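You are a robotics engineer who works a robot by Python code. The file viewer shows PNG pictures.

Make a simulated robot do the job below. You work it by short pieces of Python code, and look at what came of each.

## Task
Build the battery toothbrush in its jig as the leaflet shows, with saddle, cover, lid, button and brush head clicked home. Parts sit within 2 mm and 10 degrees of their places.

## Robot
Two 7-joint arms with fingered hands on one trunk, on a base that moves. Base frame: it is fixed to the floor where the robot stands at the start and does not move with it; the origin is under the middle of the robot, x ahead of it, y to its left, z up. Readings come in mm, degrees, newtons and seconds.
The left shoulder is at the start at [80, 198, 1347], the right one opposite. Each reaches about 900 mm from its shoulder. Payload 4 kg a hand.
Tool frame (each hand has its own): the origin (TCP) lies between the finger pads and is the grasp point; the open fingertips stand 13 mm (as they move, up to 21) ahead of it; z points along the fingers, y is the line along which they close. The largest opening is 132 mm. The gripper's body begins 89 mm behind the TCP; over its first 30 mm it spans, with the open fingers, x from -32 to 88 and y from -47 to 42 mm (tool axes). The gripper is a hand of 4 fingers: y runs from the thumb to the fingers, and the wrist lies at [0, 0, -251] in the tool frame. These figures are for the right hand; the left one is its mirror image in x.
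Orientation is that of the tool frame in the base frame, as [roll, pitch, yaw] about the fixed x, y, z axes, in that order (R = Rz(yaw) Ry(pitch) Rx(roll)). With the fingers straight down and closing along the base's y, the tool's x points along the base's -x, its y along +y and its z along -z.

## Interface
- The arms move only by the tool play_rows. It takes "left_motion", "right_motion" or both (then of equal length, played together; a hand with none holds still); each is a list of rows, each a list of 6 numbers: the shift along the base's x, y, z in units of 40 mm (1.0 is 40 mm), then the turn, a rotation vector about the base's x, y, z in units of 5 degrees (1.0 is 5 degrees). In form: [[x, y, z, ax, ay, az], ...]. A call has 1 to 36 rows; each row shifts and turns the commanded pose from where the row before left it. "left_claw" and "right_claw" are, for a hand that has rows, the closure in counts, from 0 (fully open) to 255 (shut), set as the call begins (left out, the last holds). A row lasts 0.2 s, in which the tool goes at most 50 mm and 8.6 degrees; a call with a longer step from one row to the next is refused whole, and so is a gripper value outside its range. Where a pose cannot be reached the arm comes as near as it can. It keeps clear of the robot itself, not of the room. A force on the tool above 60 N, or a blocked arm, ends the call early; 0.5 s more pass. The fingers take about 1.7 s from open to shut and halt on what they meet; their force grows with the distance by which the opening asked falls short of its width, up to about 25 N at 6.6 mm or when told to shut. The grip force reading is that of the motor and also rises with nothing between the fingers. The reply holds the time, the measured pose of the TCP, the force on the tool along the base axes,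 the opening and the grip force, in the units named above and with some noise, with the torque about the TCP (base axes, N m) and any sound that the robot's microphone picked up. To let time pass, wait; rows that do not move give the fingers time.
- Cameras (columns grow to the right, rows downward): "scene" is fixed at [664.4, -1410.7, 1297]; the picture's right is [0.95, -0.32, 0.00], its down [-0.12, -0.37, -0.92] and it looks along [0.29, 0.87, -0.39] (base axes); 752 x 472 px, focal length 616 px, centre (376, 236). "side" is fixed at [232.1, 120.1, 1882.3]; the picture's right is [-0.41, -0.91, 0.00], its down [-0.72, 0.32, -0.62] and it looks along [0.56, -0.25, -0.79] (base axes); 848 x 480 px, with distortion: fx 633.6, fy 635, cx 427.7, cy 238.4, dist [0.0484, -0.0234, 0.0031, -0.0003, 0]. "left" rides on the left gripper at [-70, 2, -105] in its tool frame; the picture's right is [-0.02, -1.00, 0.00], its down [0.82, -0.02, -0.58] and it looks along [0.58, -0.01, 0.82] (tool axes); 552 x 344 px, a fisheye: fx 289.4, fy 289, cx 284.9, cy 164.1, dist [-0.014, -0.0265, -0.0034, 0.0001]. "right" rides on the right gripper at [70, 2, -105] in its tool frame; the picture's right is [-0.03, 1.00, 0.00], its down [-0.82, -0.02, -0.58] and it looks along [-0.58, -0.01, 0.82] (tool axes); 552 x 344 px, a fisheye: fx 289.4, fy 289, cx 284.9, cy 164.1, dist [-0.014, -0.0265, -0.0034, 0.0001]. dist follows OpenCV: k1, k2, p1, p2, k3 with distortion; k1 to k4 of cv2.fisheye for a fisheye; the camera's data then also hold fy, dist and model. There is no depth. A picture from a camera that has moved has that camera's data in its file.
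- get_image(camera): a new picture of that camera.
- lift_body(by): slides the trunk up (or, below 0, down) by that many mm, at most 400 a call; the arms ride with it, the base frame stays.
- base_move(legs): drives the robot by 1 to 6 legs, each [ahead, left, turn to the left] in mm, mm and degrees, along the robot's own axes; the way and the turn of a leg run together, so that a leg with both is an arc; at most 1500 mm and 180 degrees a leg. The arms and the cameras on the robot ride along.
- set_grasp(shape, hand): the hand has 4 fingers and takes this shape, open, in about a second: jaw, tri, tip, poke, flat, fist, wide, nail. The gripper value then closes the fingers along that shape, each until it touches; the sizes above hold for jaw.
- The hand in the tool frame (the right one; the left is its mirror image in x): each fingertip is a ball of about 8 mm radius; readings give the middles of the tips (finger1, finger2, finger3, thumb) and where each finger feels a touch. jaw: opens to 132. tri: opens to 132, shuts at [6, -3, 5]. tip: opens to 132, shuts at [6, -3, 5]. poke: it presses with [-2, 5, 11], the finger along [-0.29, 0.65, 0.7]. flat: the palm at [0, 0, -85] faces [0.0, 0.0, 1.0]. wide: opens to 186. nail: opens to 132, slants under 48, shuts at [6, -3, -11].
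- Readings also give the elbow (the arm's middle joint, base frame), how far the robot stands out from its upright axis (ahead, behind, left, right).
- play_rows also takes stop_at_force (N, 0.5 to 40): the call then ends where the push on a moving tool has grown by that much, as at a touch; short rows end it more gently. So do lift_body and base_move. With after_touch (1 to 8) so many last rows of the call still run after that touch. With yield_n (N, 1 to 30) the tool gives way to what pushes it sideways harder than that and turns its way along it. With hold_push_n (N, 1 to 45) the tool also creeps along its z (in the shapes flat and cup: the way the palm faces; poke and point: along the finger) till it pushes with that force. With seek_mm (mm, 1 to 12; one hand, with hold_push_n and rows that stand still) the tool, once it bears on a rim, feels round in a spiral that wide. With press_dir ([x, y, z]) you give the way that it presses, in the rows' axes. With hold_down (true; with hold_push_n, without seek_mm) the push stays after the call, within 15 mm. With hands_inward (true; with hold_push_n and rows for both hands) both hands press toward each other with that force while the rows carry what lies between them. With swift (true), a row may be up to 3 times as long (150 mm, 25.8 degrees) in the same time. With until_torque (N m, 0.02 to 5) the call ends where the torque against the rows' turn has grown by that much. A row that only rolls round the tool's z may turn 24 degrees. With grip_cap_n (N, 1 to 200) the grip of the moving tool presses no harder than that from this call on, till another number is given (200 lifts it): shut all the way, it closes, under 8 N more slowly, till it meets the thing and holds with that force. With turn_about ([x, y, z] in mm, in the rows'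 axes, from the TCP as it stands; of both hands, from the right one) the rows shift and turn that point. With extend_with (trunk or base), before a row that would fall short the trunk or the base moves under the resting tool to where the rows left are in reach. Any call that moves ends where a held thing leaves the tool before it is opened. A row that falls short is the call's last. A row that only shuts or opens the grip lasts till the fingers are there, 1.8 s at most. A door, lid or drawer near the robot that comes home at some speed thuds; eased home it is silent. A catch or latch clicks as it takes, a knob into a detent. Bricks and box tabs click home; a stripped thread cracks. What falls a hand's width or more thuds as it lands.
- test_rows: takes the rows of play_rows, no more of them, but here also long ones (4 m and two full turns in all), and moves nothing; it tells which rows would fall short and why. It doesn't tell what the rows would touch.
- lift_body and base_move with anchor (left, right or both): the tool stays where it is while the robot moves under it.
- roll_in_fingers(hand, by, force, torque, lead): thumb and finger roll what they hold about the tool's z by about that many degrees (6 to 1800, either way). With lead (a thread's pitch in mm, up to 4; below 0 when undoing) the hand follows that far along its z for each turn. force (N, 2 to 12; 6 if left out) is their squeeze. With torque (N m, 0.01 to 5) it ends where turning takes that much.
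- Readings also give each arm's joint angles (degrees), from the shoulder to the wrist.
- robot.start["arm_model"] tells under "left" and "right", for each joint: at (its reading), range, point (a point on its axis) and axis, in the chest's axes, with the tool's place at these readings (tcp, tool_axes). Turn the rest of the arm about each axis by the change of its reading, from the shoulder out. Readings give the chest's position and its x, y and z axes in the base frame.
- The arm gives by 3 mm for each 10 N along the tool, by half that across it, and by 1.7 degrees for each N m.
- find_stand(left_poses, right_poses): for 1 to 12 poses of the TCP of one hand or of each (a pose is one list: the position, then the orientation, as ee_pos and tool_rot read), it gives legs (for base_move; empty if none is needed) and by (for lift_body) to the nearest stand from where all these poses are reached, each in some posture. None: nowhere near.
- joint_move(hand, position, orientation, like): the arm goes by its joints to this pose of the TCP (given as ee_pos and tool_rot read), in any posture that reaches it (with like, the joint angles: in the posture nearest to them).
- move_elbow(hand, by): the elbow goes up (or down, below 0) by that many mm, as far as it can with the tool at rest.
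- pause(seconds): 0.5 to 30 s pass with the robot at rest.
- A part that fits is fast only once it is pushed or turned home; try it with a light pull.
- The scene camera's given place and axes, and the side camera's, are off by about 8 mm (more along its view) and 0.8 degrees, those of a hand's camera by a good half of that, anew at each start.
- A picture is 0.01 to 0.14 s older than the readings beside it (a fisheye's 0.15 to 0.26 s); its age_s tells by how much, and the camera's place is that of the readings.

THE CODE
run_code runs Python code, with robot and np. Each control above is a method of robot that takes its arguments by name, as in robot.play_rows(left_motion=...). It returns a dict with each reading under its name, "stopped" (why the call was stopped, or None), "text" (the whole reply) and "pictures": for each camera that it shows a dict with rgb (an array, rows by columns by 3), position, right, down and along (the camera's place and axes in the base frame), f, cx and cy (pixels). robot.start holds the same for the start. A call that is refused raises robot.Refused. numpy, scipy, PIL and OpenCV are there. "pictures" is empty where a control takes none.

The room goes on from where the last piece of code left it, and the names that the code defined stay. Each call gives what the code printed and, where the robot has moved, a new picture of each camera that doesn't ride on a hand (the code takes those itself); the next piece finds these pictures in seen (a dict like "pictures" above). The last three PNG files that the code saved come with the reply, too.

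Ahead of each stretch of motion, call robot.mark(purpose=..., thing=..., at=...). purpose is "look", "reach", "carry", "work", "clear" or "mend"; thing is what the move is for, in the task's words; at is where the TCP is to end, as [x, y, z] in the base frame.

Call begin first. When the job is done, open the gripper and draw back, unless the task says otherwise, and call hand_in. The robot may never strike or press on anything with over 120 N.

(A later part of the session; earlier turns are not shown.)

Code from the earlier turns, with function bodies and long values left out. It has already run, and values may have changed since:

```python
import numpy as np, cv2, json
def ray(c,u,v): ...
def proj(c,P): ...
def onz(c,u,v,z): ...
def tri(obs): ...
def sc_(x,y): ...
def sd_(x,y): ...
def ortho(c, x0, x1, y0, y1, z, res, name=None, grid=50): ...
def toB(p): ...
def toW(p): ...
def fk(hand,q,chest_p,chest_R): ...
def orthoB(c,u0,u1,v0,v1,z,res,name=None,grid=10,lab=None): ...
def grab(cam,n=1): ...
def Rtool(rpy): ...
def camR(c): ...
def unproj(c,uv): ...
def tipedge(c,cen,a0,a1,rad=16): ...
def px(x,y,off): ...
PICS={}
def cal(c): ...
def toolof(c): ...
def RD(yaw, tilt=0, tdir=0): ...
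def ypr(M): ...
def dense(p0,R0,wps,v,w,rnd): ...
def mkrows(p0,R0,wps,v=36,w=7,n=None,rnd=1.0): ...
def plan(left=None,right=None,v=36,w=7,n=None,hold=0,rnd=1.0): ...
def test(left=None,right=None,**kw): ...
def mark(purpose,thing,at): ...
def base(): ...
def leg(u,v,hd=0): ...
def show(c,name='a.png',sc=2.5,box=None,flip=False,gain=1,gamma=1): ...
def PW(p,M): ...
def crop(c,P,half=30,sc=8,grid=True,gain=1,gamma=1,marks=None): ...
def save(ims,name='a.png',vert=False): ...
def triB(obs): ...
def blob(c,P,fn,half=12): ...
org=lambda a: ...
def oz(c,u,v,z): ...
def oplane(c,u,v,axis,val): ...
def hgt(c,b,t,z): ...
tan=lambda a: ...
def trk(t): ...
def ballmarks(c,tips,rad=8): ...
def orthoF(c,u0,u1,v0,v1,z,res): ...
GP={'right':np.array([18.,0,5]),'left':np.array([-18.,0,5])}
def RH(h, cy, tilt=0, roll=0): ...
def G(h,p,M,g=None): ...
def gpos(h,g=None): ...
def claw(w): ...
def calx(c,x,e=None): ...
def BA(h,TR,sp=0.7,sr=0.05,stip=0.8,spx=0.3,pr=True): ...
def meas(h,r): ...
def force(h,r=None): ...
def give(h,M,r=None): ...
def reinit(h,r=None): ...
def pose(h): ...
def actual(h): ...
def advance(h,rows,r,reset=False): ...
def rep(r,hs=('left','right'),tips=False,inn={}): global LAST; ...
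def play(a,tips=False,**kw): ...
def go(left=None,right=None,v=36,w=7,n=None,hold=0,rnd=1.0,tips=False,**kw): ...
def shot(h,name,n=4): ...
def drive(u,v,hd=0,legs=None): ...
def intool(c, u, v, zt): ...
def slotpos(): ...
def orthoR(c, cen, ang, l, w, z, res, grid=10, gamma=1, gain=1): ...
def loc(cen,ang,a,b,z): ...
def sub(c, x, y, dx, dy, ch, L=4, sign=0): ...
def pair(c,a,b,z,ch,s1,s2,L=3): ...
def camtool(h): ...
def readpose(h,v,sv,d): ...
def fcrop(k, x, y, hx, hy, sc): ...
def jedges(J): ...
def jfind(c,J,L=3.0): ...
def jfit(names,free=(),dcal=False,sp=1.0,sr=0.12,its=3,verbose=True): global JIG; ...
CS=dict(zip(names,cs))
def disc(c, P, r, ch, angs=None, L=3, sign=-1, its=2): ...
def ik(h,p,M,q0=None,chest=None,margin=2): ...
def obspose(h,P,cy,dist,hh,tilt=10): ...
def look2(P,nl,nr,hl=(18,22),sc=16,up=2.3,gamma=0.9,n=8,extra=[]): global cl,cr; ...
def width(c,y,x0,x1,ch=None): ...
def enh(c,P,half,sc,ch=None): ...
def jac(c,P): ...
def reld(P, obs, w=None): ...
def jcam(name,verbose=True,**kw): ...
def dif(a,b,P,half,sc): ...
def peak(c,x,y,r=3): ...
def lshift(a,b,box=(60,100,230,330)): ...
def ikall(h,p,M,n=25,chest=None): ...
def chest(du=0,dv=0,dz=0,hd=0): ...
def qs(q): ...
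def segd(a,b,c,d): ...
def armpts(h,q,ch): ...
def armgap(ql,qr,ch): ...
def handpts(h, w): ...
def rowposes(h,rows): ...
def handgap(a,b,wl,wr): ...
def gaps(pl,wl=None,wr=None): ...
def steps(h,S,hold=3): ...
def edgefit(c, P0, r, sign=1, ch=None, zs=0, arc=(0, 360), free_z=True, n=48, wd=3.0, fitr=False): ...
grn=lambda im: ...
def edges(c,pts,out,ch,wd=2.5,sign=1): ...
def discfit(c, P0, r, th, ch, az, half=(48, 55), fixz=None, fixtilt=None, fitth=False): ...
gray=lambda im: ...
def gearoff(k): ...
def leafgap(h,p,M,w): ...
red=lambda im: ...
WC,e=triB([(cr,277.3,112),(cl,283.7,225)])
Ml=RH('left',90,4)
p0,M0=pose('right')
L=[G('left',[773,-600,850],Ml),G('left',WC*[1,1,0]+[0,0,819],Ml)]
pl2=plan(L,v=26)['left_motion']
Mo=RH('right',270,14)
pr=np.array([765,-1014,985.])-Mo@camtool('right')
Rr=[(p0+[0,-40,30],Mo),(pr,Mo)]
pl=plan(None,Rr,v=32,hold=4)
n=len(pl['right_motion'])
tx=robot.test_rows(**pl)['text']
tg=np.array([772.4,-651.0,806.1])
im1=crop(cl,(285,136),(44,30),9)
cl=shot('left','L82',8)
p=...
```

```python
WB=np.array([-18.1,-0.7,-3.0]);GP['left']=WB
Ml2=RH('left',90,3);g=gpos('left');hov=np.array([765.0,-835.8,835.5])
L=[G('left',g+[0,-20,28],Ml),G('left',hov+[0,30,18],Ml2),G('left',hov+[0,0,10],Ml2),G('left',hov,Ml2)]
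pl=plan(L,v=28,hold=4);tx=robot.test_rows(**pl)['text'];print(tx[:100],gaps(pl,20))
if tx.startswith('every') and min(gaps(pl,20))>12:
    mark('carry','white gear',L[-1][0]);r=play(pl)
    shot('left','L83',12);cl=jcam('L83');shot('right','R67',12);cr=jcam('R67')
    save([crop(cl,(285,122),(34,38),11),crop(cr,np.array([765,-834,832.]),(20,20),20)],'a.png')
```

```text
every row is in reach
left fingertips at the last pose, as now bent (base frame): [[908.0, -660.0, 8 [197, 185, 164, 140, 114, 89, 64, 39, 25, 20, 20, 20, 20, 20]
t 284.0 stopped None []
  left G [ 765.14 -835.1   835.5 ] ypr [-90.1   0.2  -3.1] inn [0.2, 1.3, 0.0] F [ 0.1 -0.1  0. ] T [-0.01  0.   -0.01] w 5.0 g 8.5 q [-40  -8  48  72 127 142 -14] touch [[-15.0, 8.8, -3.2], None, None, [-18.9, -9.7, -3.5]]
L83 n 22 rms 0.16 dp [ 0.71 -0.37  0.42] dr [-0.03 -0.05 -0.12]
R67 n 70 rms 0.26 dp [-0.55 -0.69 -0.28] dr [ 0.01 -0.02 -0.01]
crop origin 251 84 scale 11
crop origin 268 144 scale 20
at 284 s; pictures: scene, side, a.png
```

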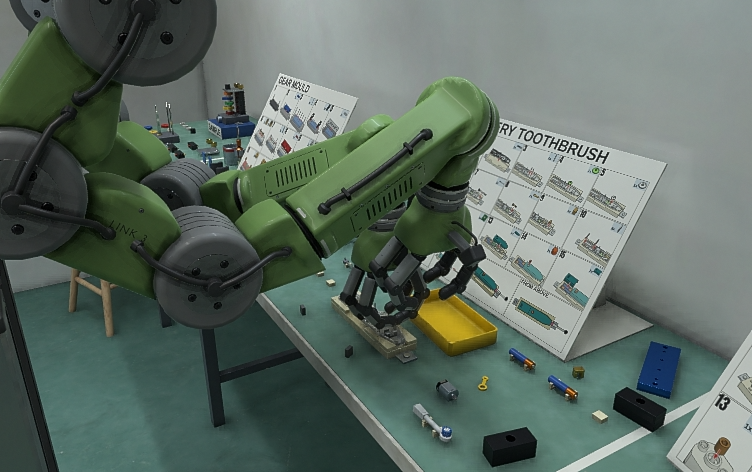

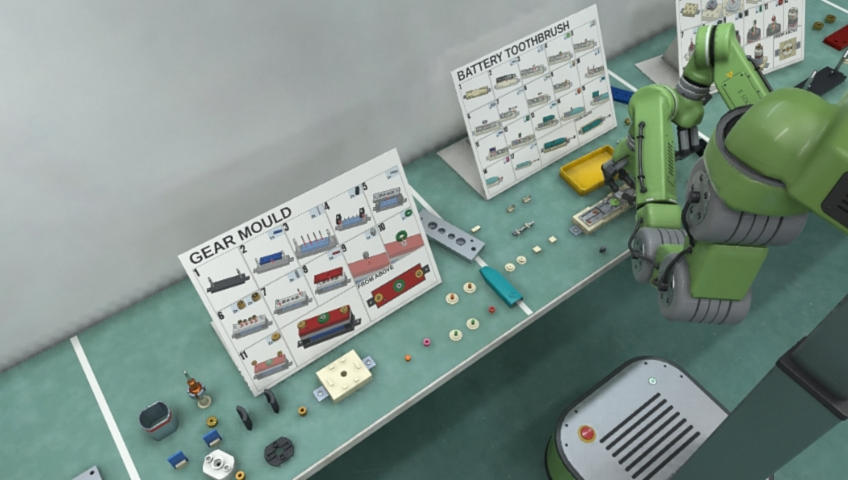

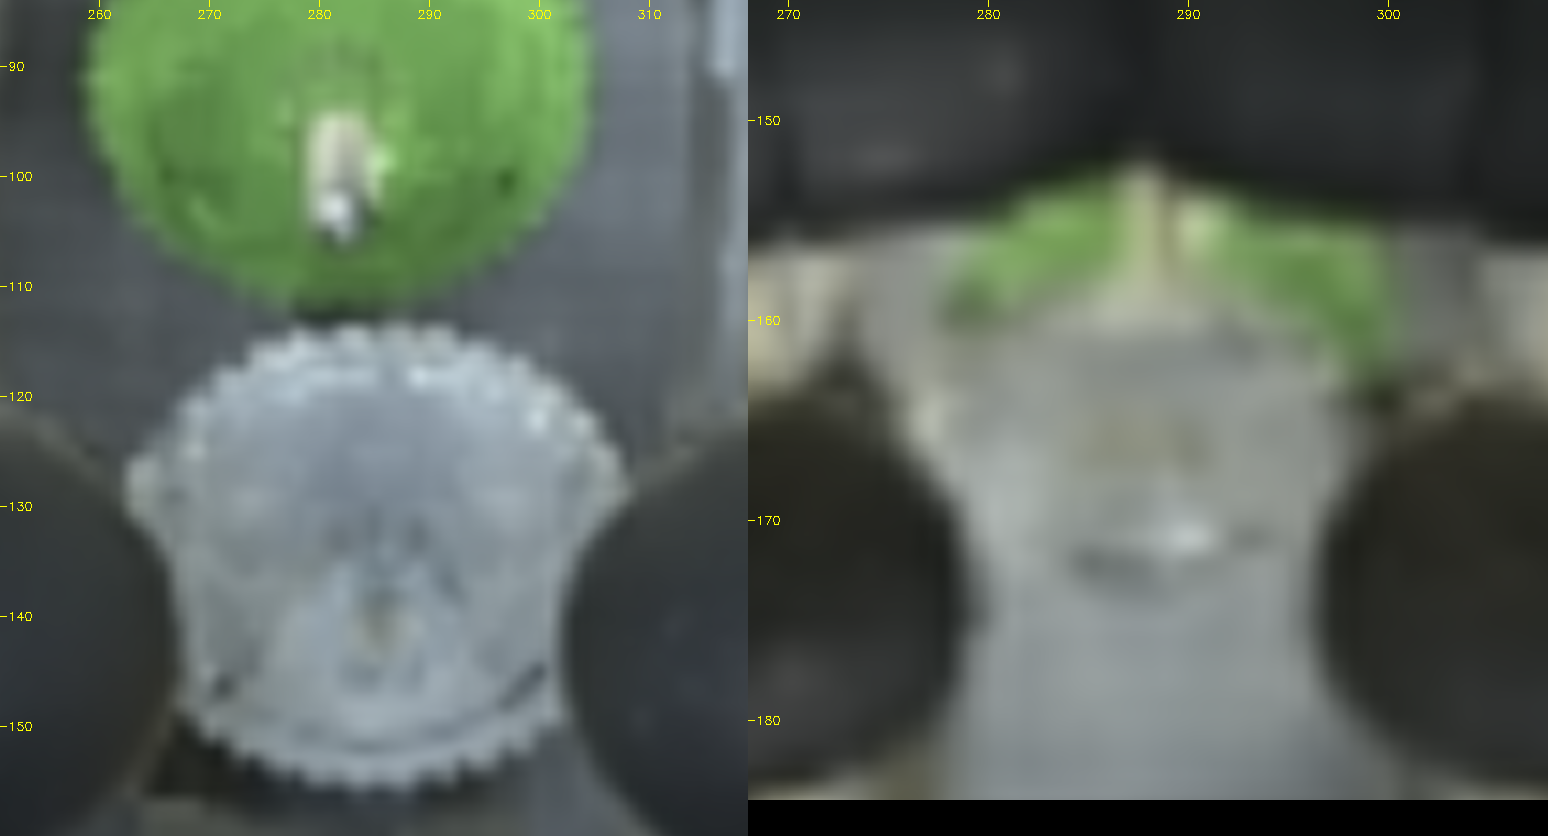

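```python
c66=CS['R66']
RT,e=triB([(cl,282,104.3),(c66,288.8,171.2)]);print('rear top',RT,e)
print('green L',edgefit(cl,[765,-823.5,820.4],9.6,ch=grn,arc=(0,360),free_z=False,fitr=True),'green R',edgefit(c66,[765,-823.5,820.4],9.6,ch=grn,arc=(0,360),free_z=False,fitr=True))
print('front top R66',oz(c66,288.7,160.8,RT[2]),'boss',oz(c66,288.4,151.9,822), 'rear R66',oz(c66,288.8,171.2,RT[2]))
GT,e=triB([(cl,285.4,135.4),(cr,287.8,167.1)]);print('gear top',GT,e,cl['tool'][1].T@(GT-cl['tool'][0]))
print(oz(cl,285.4,135.4,837.3),oz(cl,285.4,135.4,838))
print('front L75',oz(CS['L75'],280.6,78.0,832.3),oz(CS['L75'],280.2,50.3,832.3))
```

```text
rear top [ 764.42 -824.58  831.6 ] [0.01, 0.01]
green L (array([ 764.28, -824.14,  820.4 ]), np.float64(9.670229589342), np.float64(0.16109094018475345)) green R (array([ 764.47, -824.87,  820.4 ]), np.float64(9.711533536424287), np.float64(0.32102660184470605))
front top R66 [ 764.39 -837.94  831.6 ] boss [ 764.51 -838.12  822.  ] rear R66 [ 764.43 -824.58  831.6 ]
gear top [ 765.6  -835.79  836.65] [0.27, 0.27] [-17.78  -0.5   -3.69]
[ 765.86 -835.37  837.3 ] [ 765.85 -834.92  838.  ]
front L75 [ 764.96 -835.67  832.3 ] [ 765.13 -823.31  832.3 ]
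at 284 s; pictures: none, as the robot has not moved
```

```python
mark('work','white gear',pose('left')[0]+[-1.3,-1.1,-13])
r=play(steps('left',[[-1.3,-1.1,-0.8],[0,0,-1],[0,0,-1],[0,0,-0.8],[0,0,-0.6]],hold=4));print(r['left_mean force'])
shot('left','L84',12);cl=jcam('L84');shot('right','R68',12);cr=jcam('R68')
save([crop(cl,(285,122),(34,38),11),crop(cr,np.array([765,-834,832.]),(20,20),20)],'a.png')
```

```text
t 285.9 stopped None []
  left G [ 763.82 -836.18  832.18] ypr [-90.1   0.2  -3.1] inn [0.9, -0.0, 0.7] F [-0.1 -0.   3. ] T [ 0.05 -0.01  0.01] w 5.6 g 9.1 q [-41  -8  48  72 128 141 -14] touch [[-16.7, 9.9, -3.3], None, None, [-19.3, -8.8, -3.9]]
[-0.09, -0.06, 2.96]
L84 n 23 rms 0.25 dp [1.01 0.21 0.25] dr [ 0.01 -0.03 -0.  ]
R68 n 66 rms 0.27 dp [-0.65 -0.65 -0.5 ] dr [ 0.04 -0.03  0.01]
crop origin 251 84 scale 11
crop origin 268 144 scale 20
at 286 s; pictures: scene, side, a.png
```

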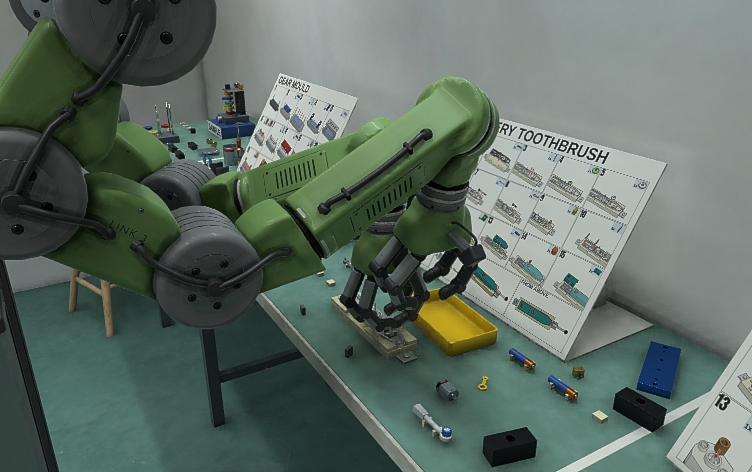

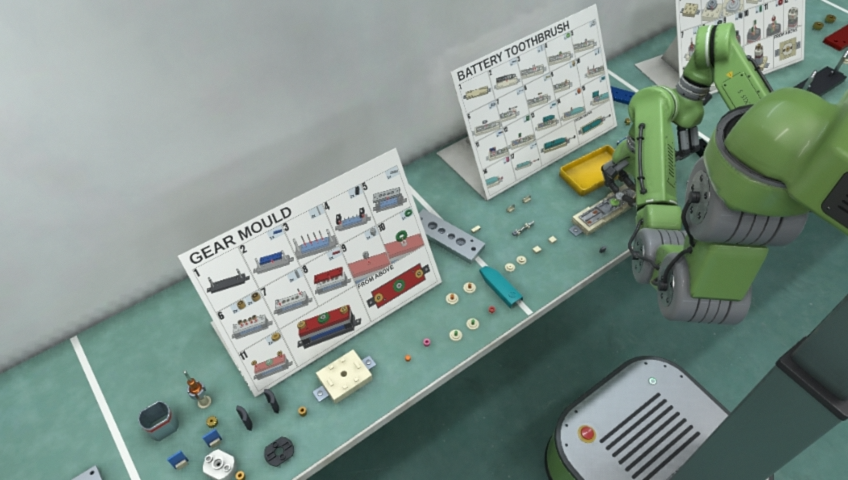

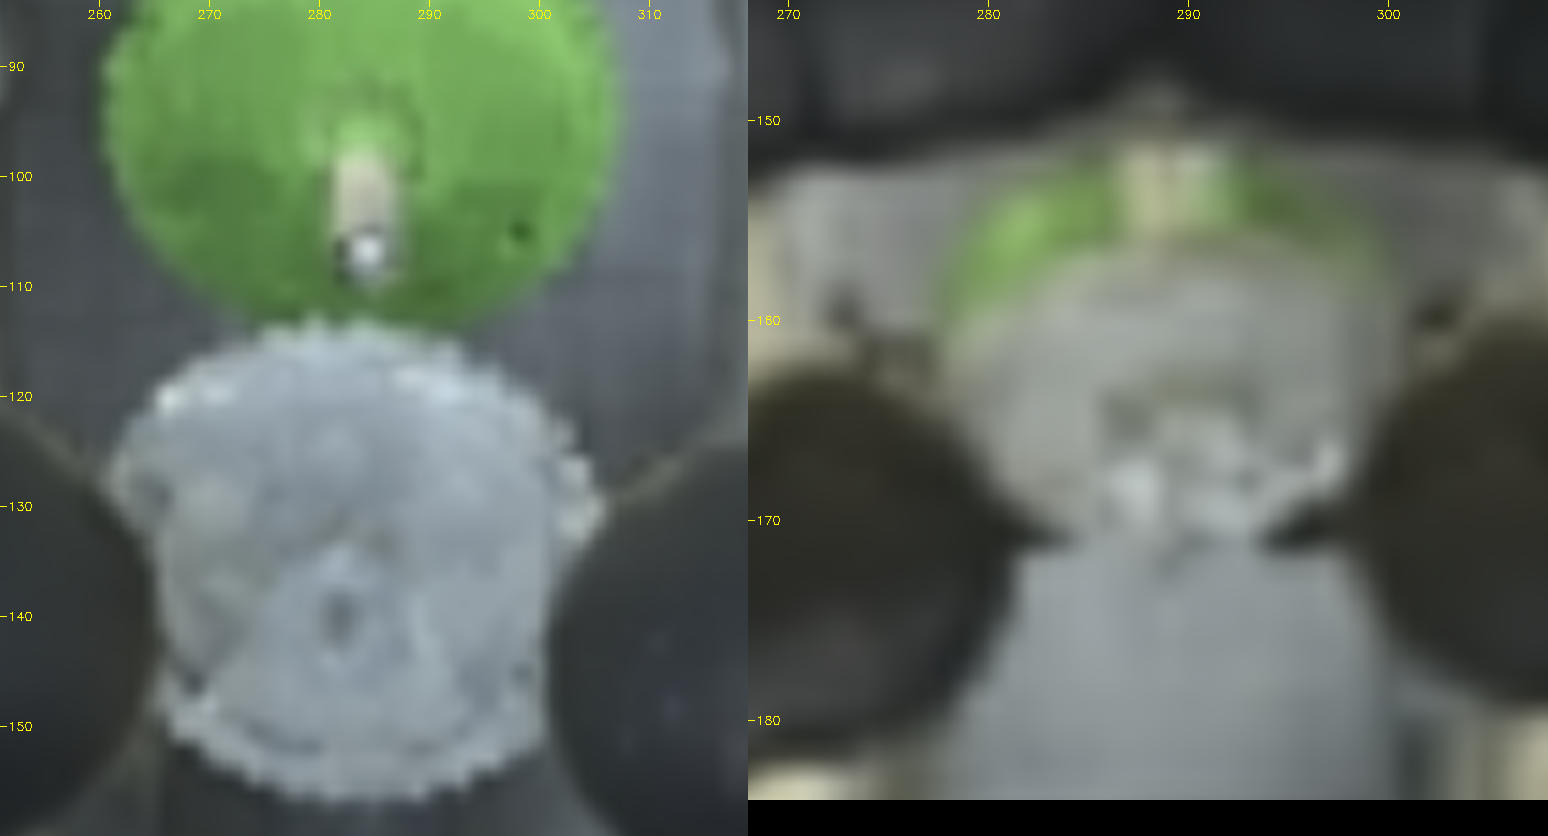

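```python
RT,e=triB([(cl,284.2,107.4),(c66,288.8,171.2)]);print('rear top',RT,e)
GT,e=triB([(cl,282.9,135.7),(cr,289.5,164.3)]);print('gear top',GT,e,cl['tool'][1].T@(GT-cl['tool'][0]))
print('off',GT[:2]-RT[:2]-[0,-12.4], 'left only', oz(cl,282.9,135.7,RT[2]+1.7)[:2]-RT[:2]-[0,-12.4])
```

```text
rear top [ 764.37 -824.58  831.6 ] [0.06, 0.06]
gear top [ 763.89 -835.93  833.85] [0.06, 0.06] [-18.05   0.28  -4.43]
off [-0.48  1.05] left only [-0.41  0.69]
at 286 s; pictures: none, as the robot has not moved
```

```python
r=play(steps('left',[[0,0,1.6],[0.35,-0.85,0],[0,0,-0.9],[0,0,-0.8]],hold=4));print(r['left_mean force'])
shot('left','L85',12);cl=jcam('L85');shot('right','R69',12);cr=jcam('R69')
save([crop(cl,(285,122),(34,38),11),crop(cr,np.array([765,-834,832.]),(20,20),20)],'a.png')
```

```text
t 287.6 stopped None []
  left G [ 764.25 -837.13  831.1 ] ypr [-90.1   0.2  -3.1] inn [0.2, -0.2, -0.3] F [-0.4  0.1  0.2] T [-0.01  0.    0.  ] w 5.1 g 9.2 q [-41  -8  47  72 128 140 -13] touch [[-17.5, 8.0, -4.6], None, None, [-19.2, -9.9, -3.5]]
[-0.41, -0.02, 0.2]
L85 n 23 rms 0.29 dp [ 0.72 -0.03  0.12] dr [0.02 0.01 0.05]
R69 n 67 rms 0.27 dp [-0.56 -0.65 -0.46] dr [ 0.04 -0.03  0.01]
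crop origin 251 84 scale 11
crop origin 268 144 scale 20
at 288 s; pictures: scene, side, a.png
```

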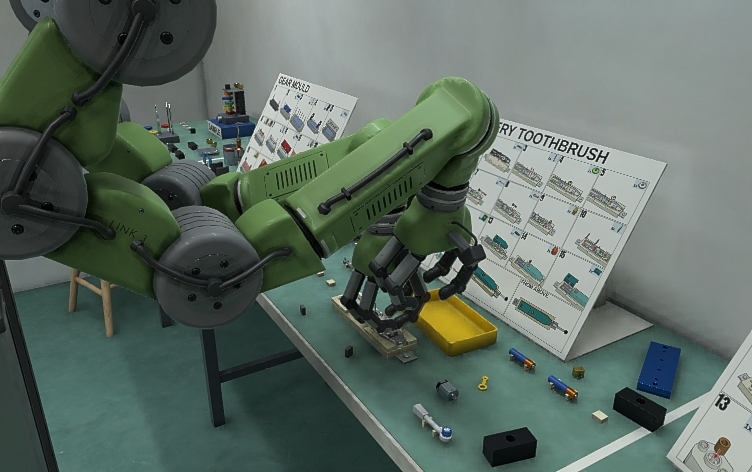

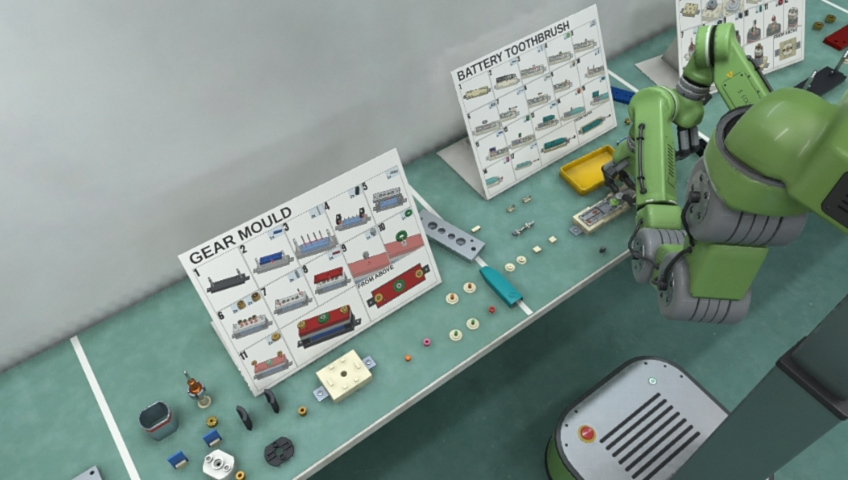

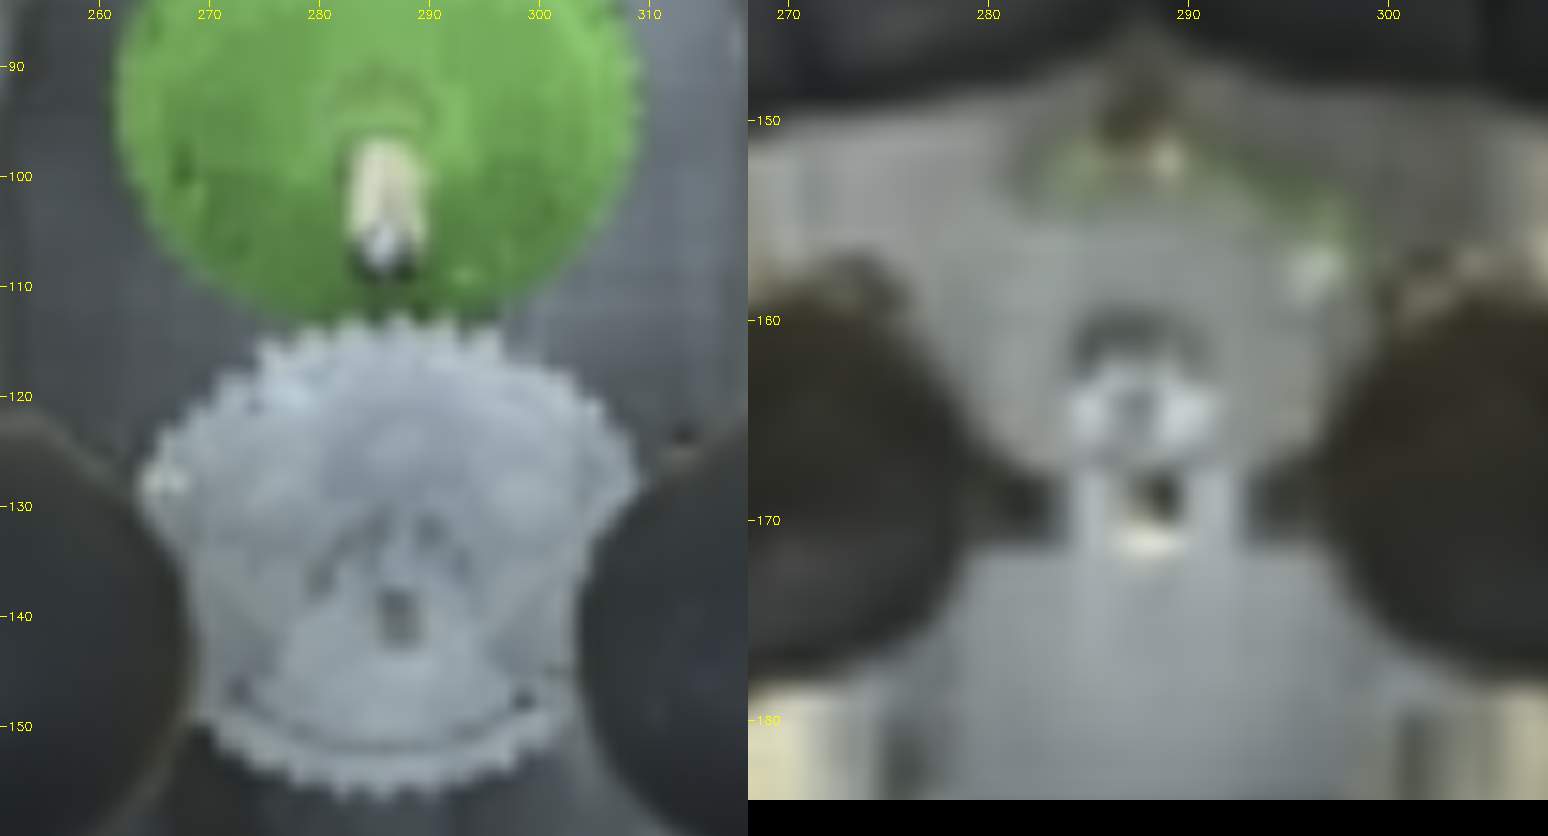

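```python
r=play(steps('left',[[-0.3,0,-1.5]]+[[0,0,-1.5]]*5,hold=2),stop_at_force=3.5)
shot('left','L86',10);cl=jcam('L86');shot('right','R70',10);cr=jcam('R70')
save([crop(cl,(285,122),(34,38),11),crop(cr,np.array([765,-834,826.]),(20,20),20)],'a.png')
```

```text
t 290.5 stopped None []
  left G [ 764.03 -837.17  822.24] ypr [-90.1   0.2  -3.1] inn [0.3, -0.1, 0.5] F [ 0.5  0.3 -0.1] T [-0.04 -0.    0.01] w 4.9 g 8.7 q [-41  -8  46  72 129 139 -12] touch [[-18.4, 8.7, -3.6], None, None, [-18.7, -10.2, -2.2]]
L86 n 15 rms 0.35 dp [0.13 0.55 0.7 ] dr [ 0.01 -0.01 -0.05]
R70 n 62 rms 0.29 dp [-0.54 -0.69 -0.55] dr [ 0.06 -0.01 -0.01]
crop origin 251 84 scale 11
crop origin 268 139 scale 20
at 290 s; pictures: scene, side, a.png
```

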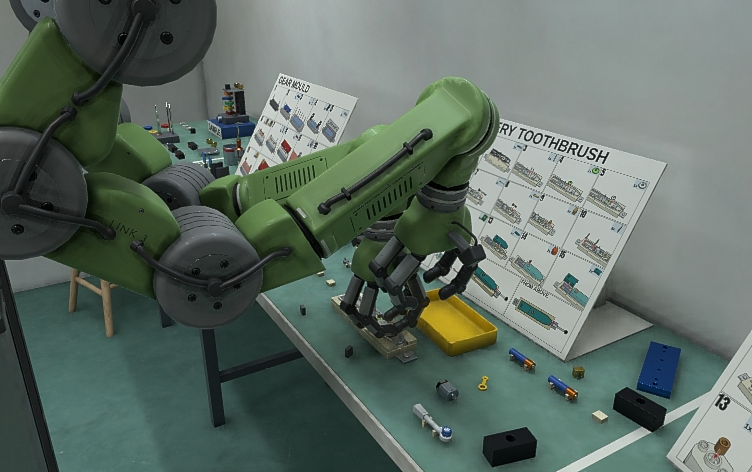

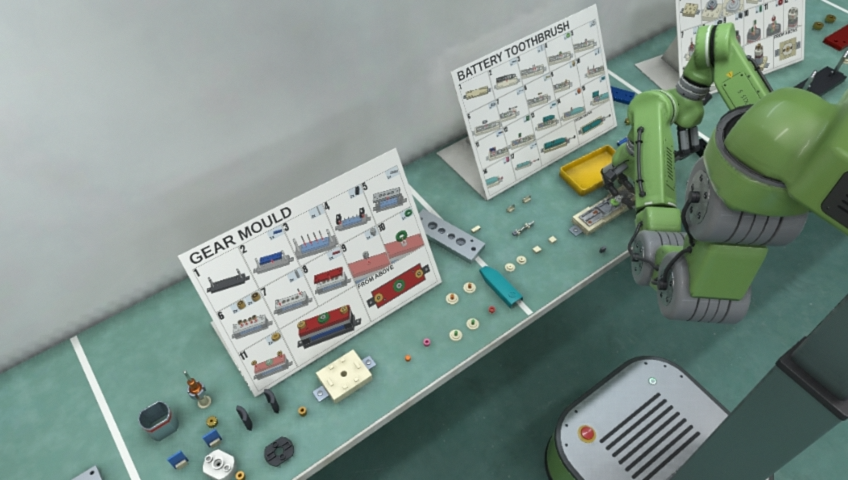

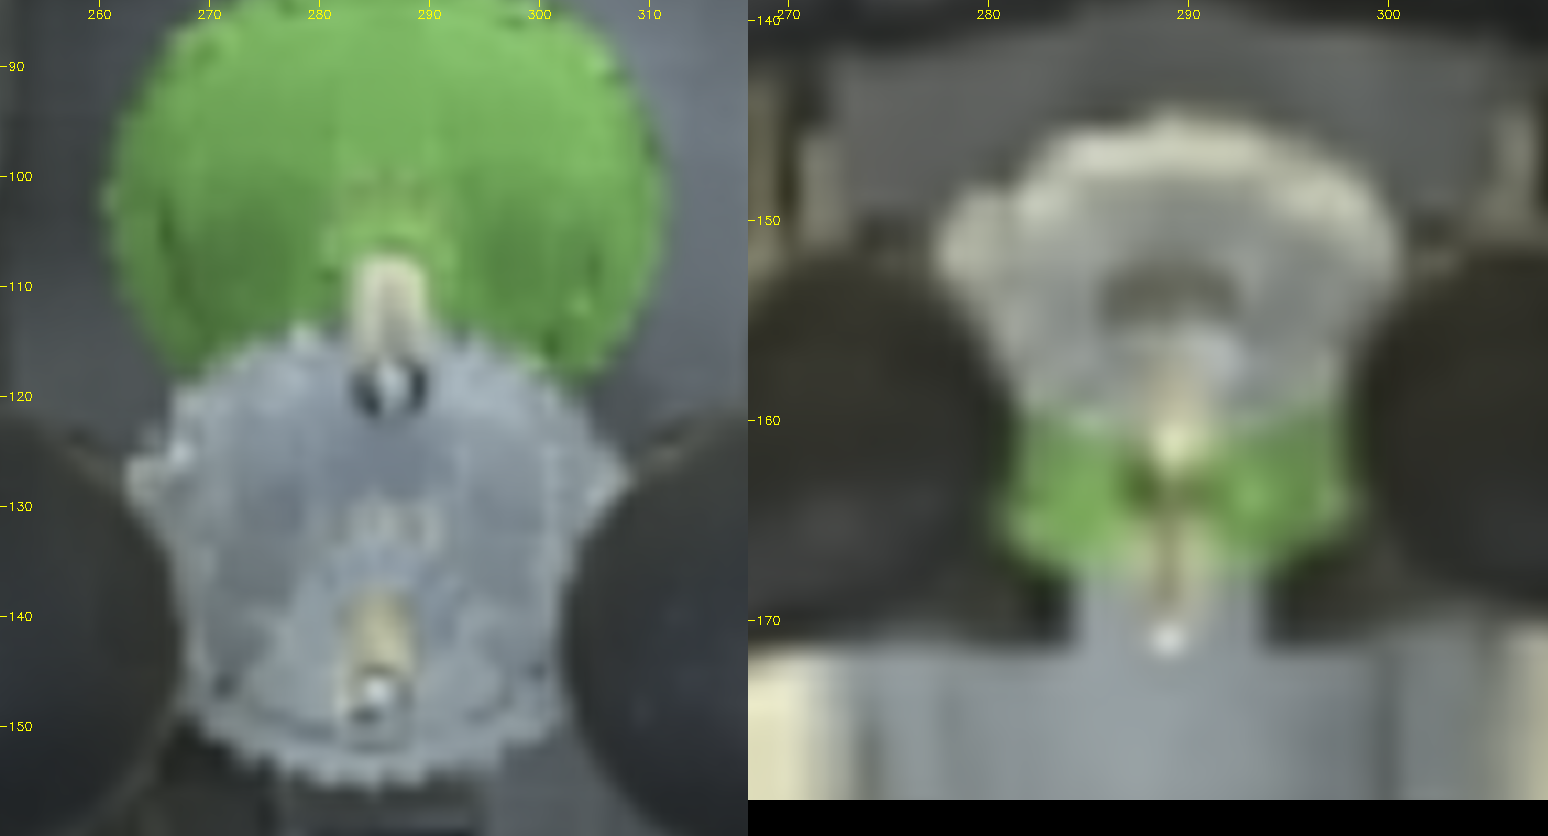

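```python
SH=np.array([834,-622,808.])
for k in ('R36','R64','R65','L47','L49','L56','L57','L76','L78','L79','L80','L82','L30'):
    c=cal(PICS[k]);print(k,proj(c,toW(SH))[0].round(),round(np.linalg.norm(toB(c['position'])-SH)))
save([crop(cal(PICS['R36']),SH,(50,34),8),crop(cal(PICS['R65']),SH,(44,54),8)],'a.png')
save([crop(cal(PICS['L79']),SH,(44,60),8),crop(cal(PICS['L82']),SH,(44,60),8)],'b.png')
show(PICS['LF2'],'c.png',9,box=(130,85,390,160),flip=True)
```

```text
R36 [163. 161.] 210
R64 [144. 162.] 140
R65 [164. 154.] 165
L47 [400. 186.] 178
L49 [395. 168.] 184
L56 [409. 144.] 150
L57 [416. 165.] 141
L76 [364. 186.] 230
L78 [358. 204.] 247
L79 [436.  71.] 129
L80 [446.  80.] 118
L82 [433.  63.] 128
L30 [364. 143.] 219
crop origin 113 127 scale 8
crop origin 120 100 scale 8
crop origin 392 11 scale 8
crop origin 389 3 scale 8
at 290 s; pictures: a.png, b.png
```

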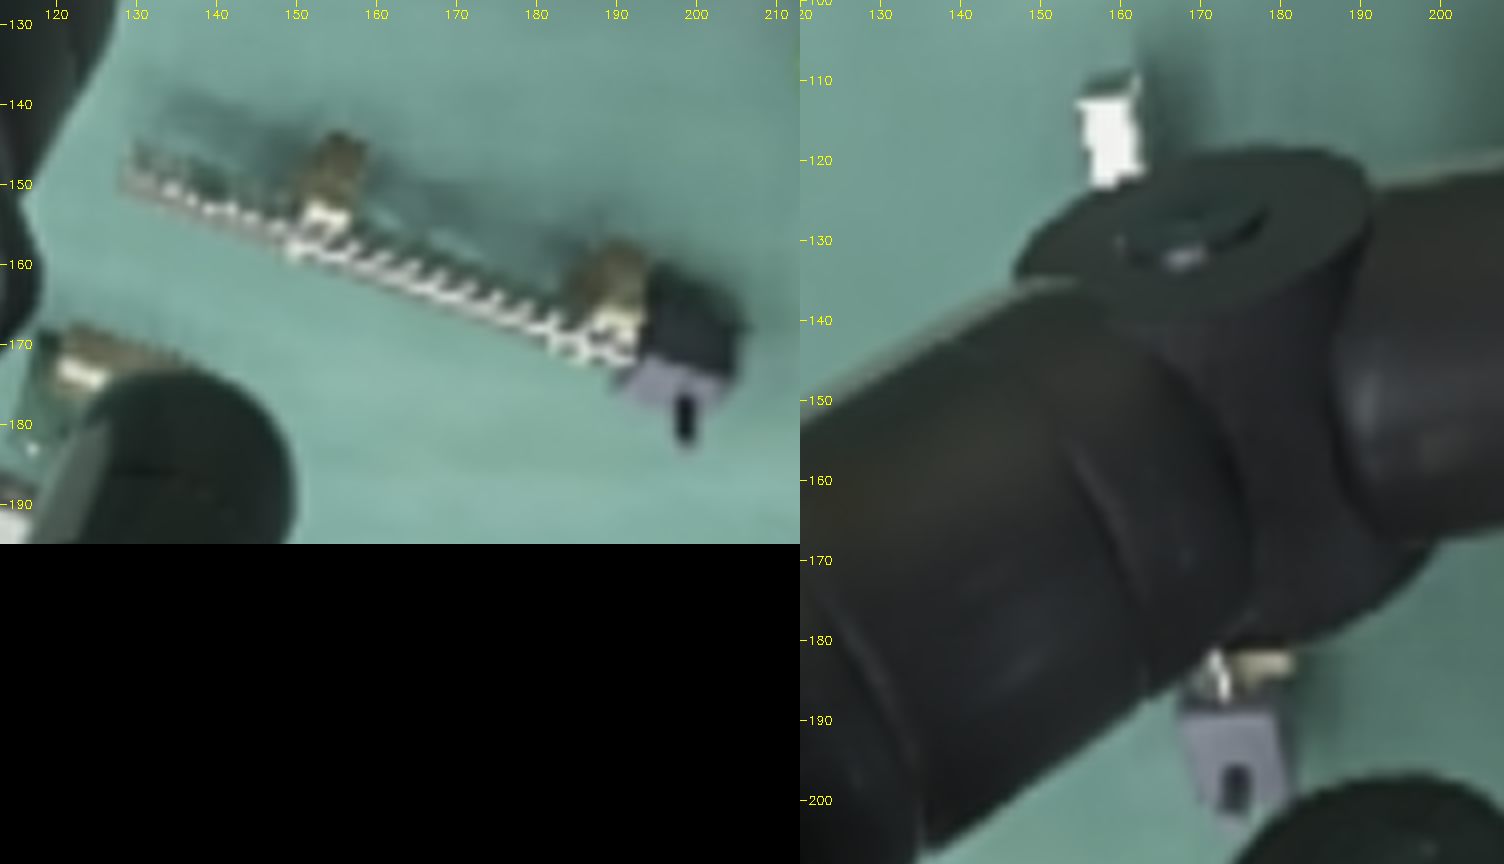

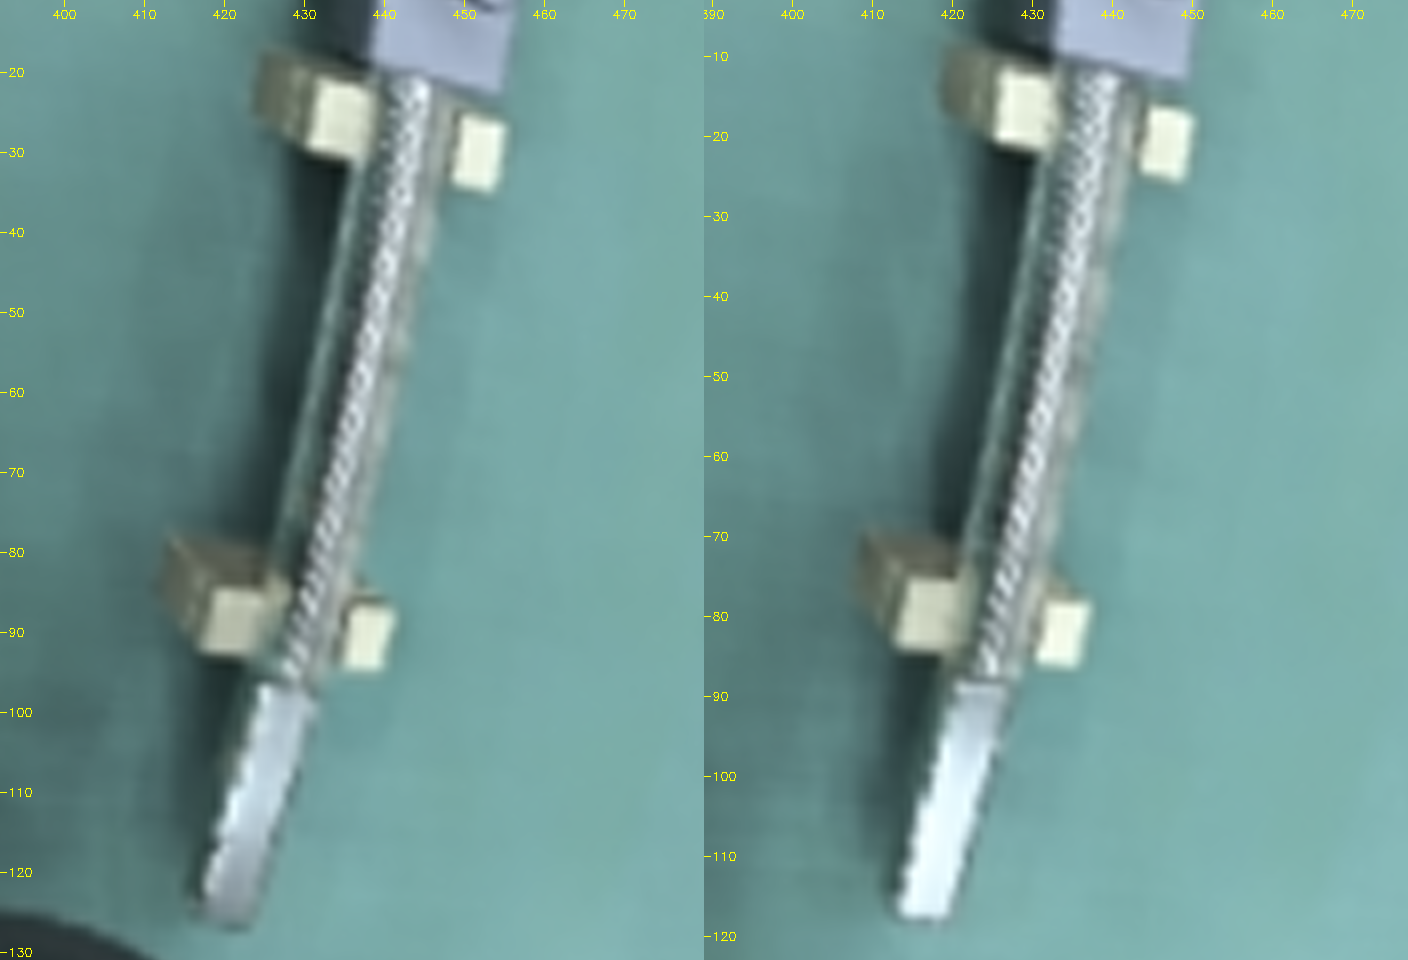

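```python
a=cal(PICS['R36']);b=cal(PICS['R65']);l=cal(PICS['L79']);l2=cal(PICS['L82'])
print('pin top',triB([(a,198.8,182.3),(b,174.2,201)]))
print('block front near corner',triB([(a,193.3,171.3),(b,179.3,189),(l,439,18.3)]))
print('block front far corner',triB([(a,189.3,176),(b,167.3,189),(l,454.3,22.5)]))
print('block rear near corner',triB([(a,204.8,175),(b,181.5,200)]))
print('tip flat centre',triB([(a,129,149),(b,158.3,112),(l,419.8,125.8)]))
print('flat start',oz(l,427.5,97.5,808.6),oz(l2,423.7,88.8,808.6))
print('forks', [oz(l,x,y,807.5).round(1) for x,y in ((434.7,26),(451.7,30),(421.5,88.5),(438,90.5))])
print('block bottom',oplane(a,194.5,159,0,830.5))
ims=[show(PICS['LF2'],'x.png',10,box=(250,85,400,160),flip=True),show(PICS['LF2'],'x.png',10,box=(125,85,275,160),flip=True)]
save(ims,'a.png',vert=True)
ims=[show(PICS['LF1'],'x.png',10,box=(150,145,300,220),flip=True),show(PICS['LF1'],'x.png',10,box=(140,260,290,335),flip=True)]
save(ims,'b.png',vert=True)
import os;os.remove('x.png')
```

```text
pin top (array([ 830.77, -592.82,  815.85]), [0.34, 0.34])
block front near corner (array([ 828.51, -598.65,  810.36]), [0.6, 0.63, 0.54])
block front far corner (array([ 835.74, -598.52,  811.4 ]), [0.21, 0.25, 0.23])
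block rear near corner (array([ 828.13, -589.46,  810.36]), [0.28, 0.28])
tip flat centre (array([ 832.36, -649.  ,  808.97]), [0.31, 0.26, 0.38])
flat start [ 832.79 -634.7   808.6 ] [ 832.08 -634.37  808.6 ]
forks [array([ 829.3, -602.5,  807.5]), array([ 837.8, -602.4,  807.5]), array([ 829.2, -631.2,  807.5]), array([ 837.9, -631.1,  807.5])]
block bottom [ 830.5  -598.8   799.18]
at 290 s; pictures: a.png, b.png
```

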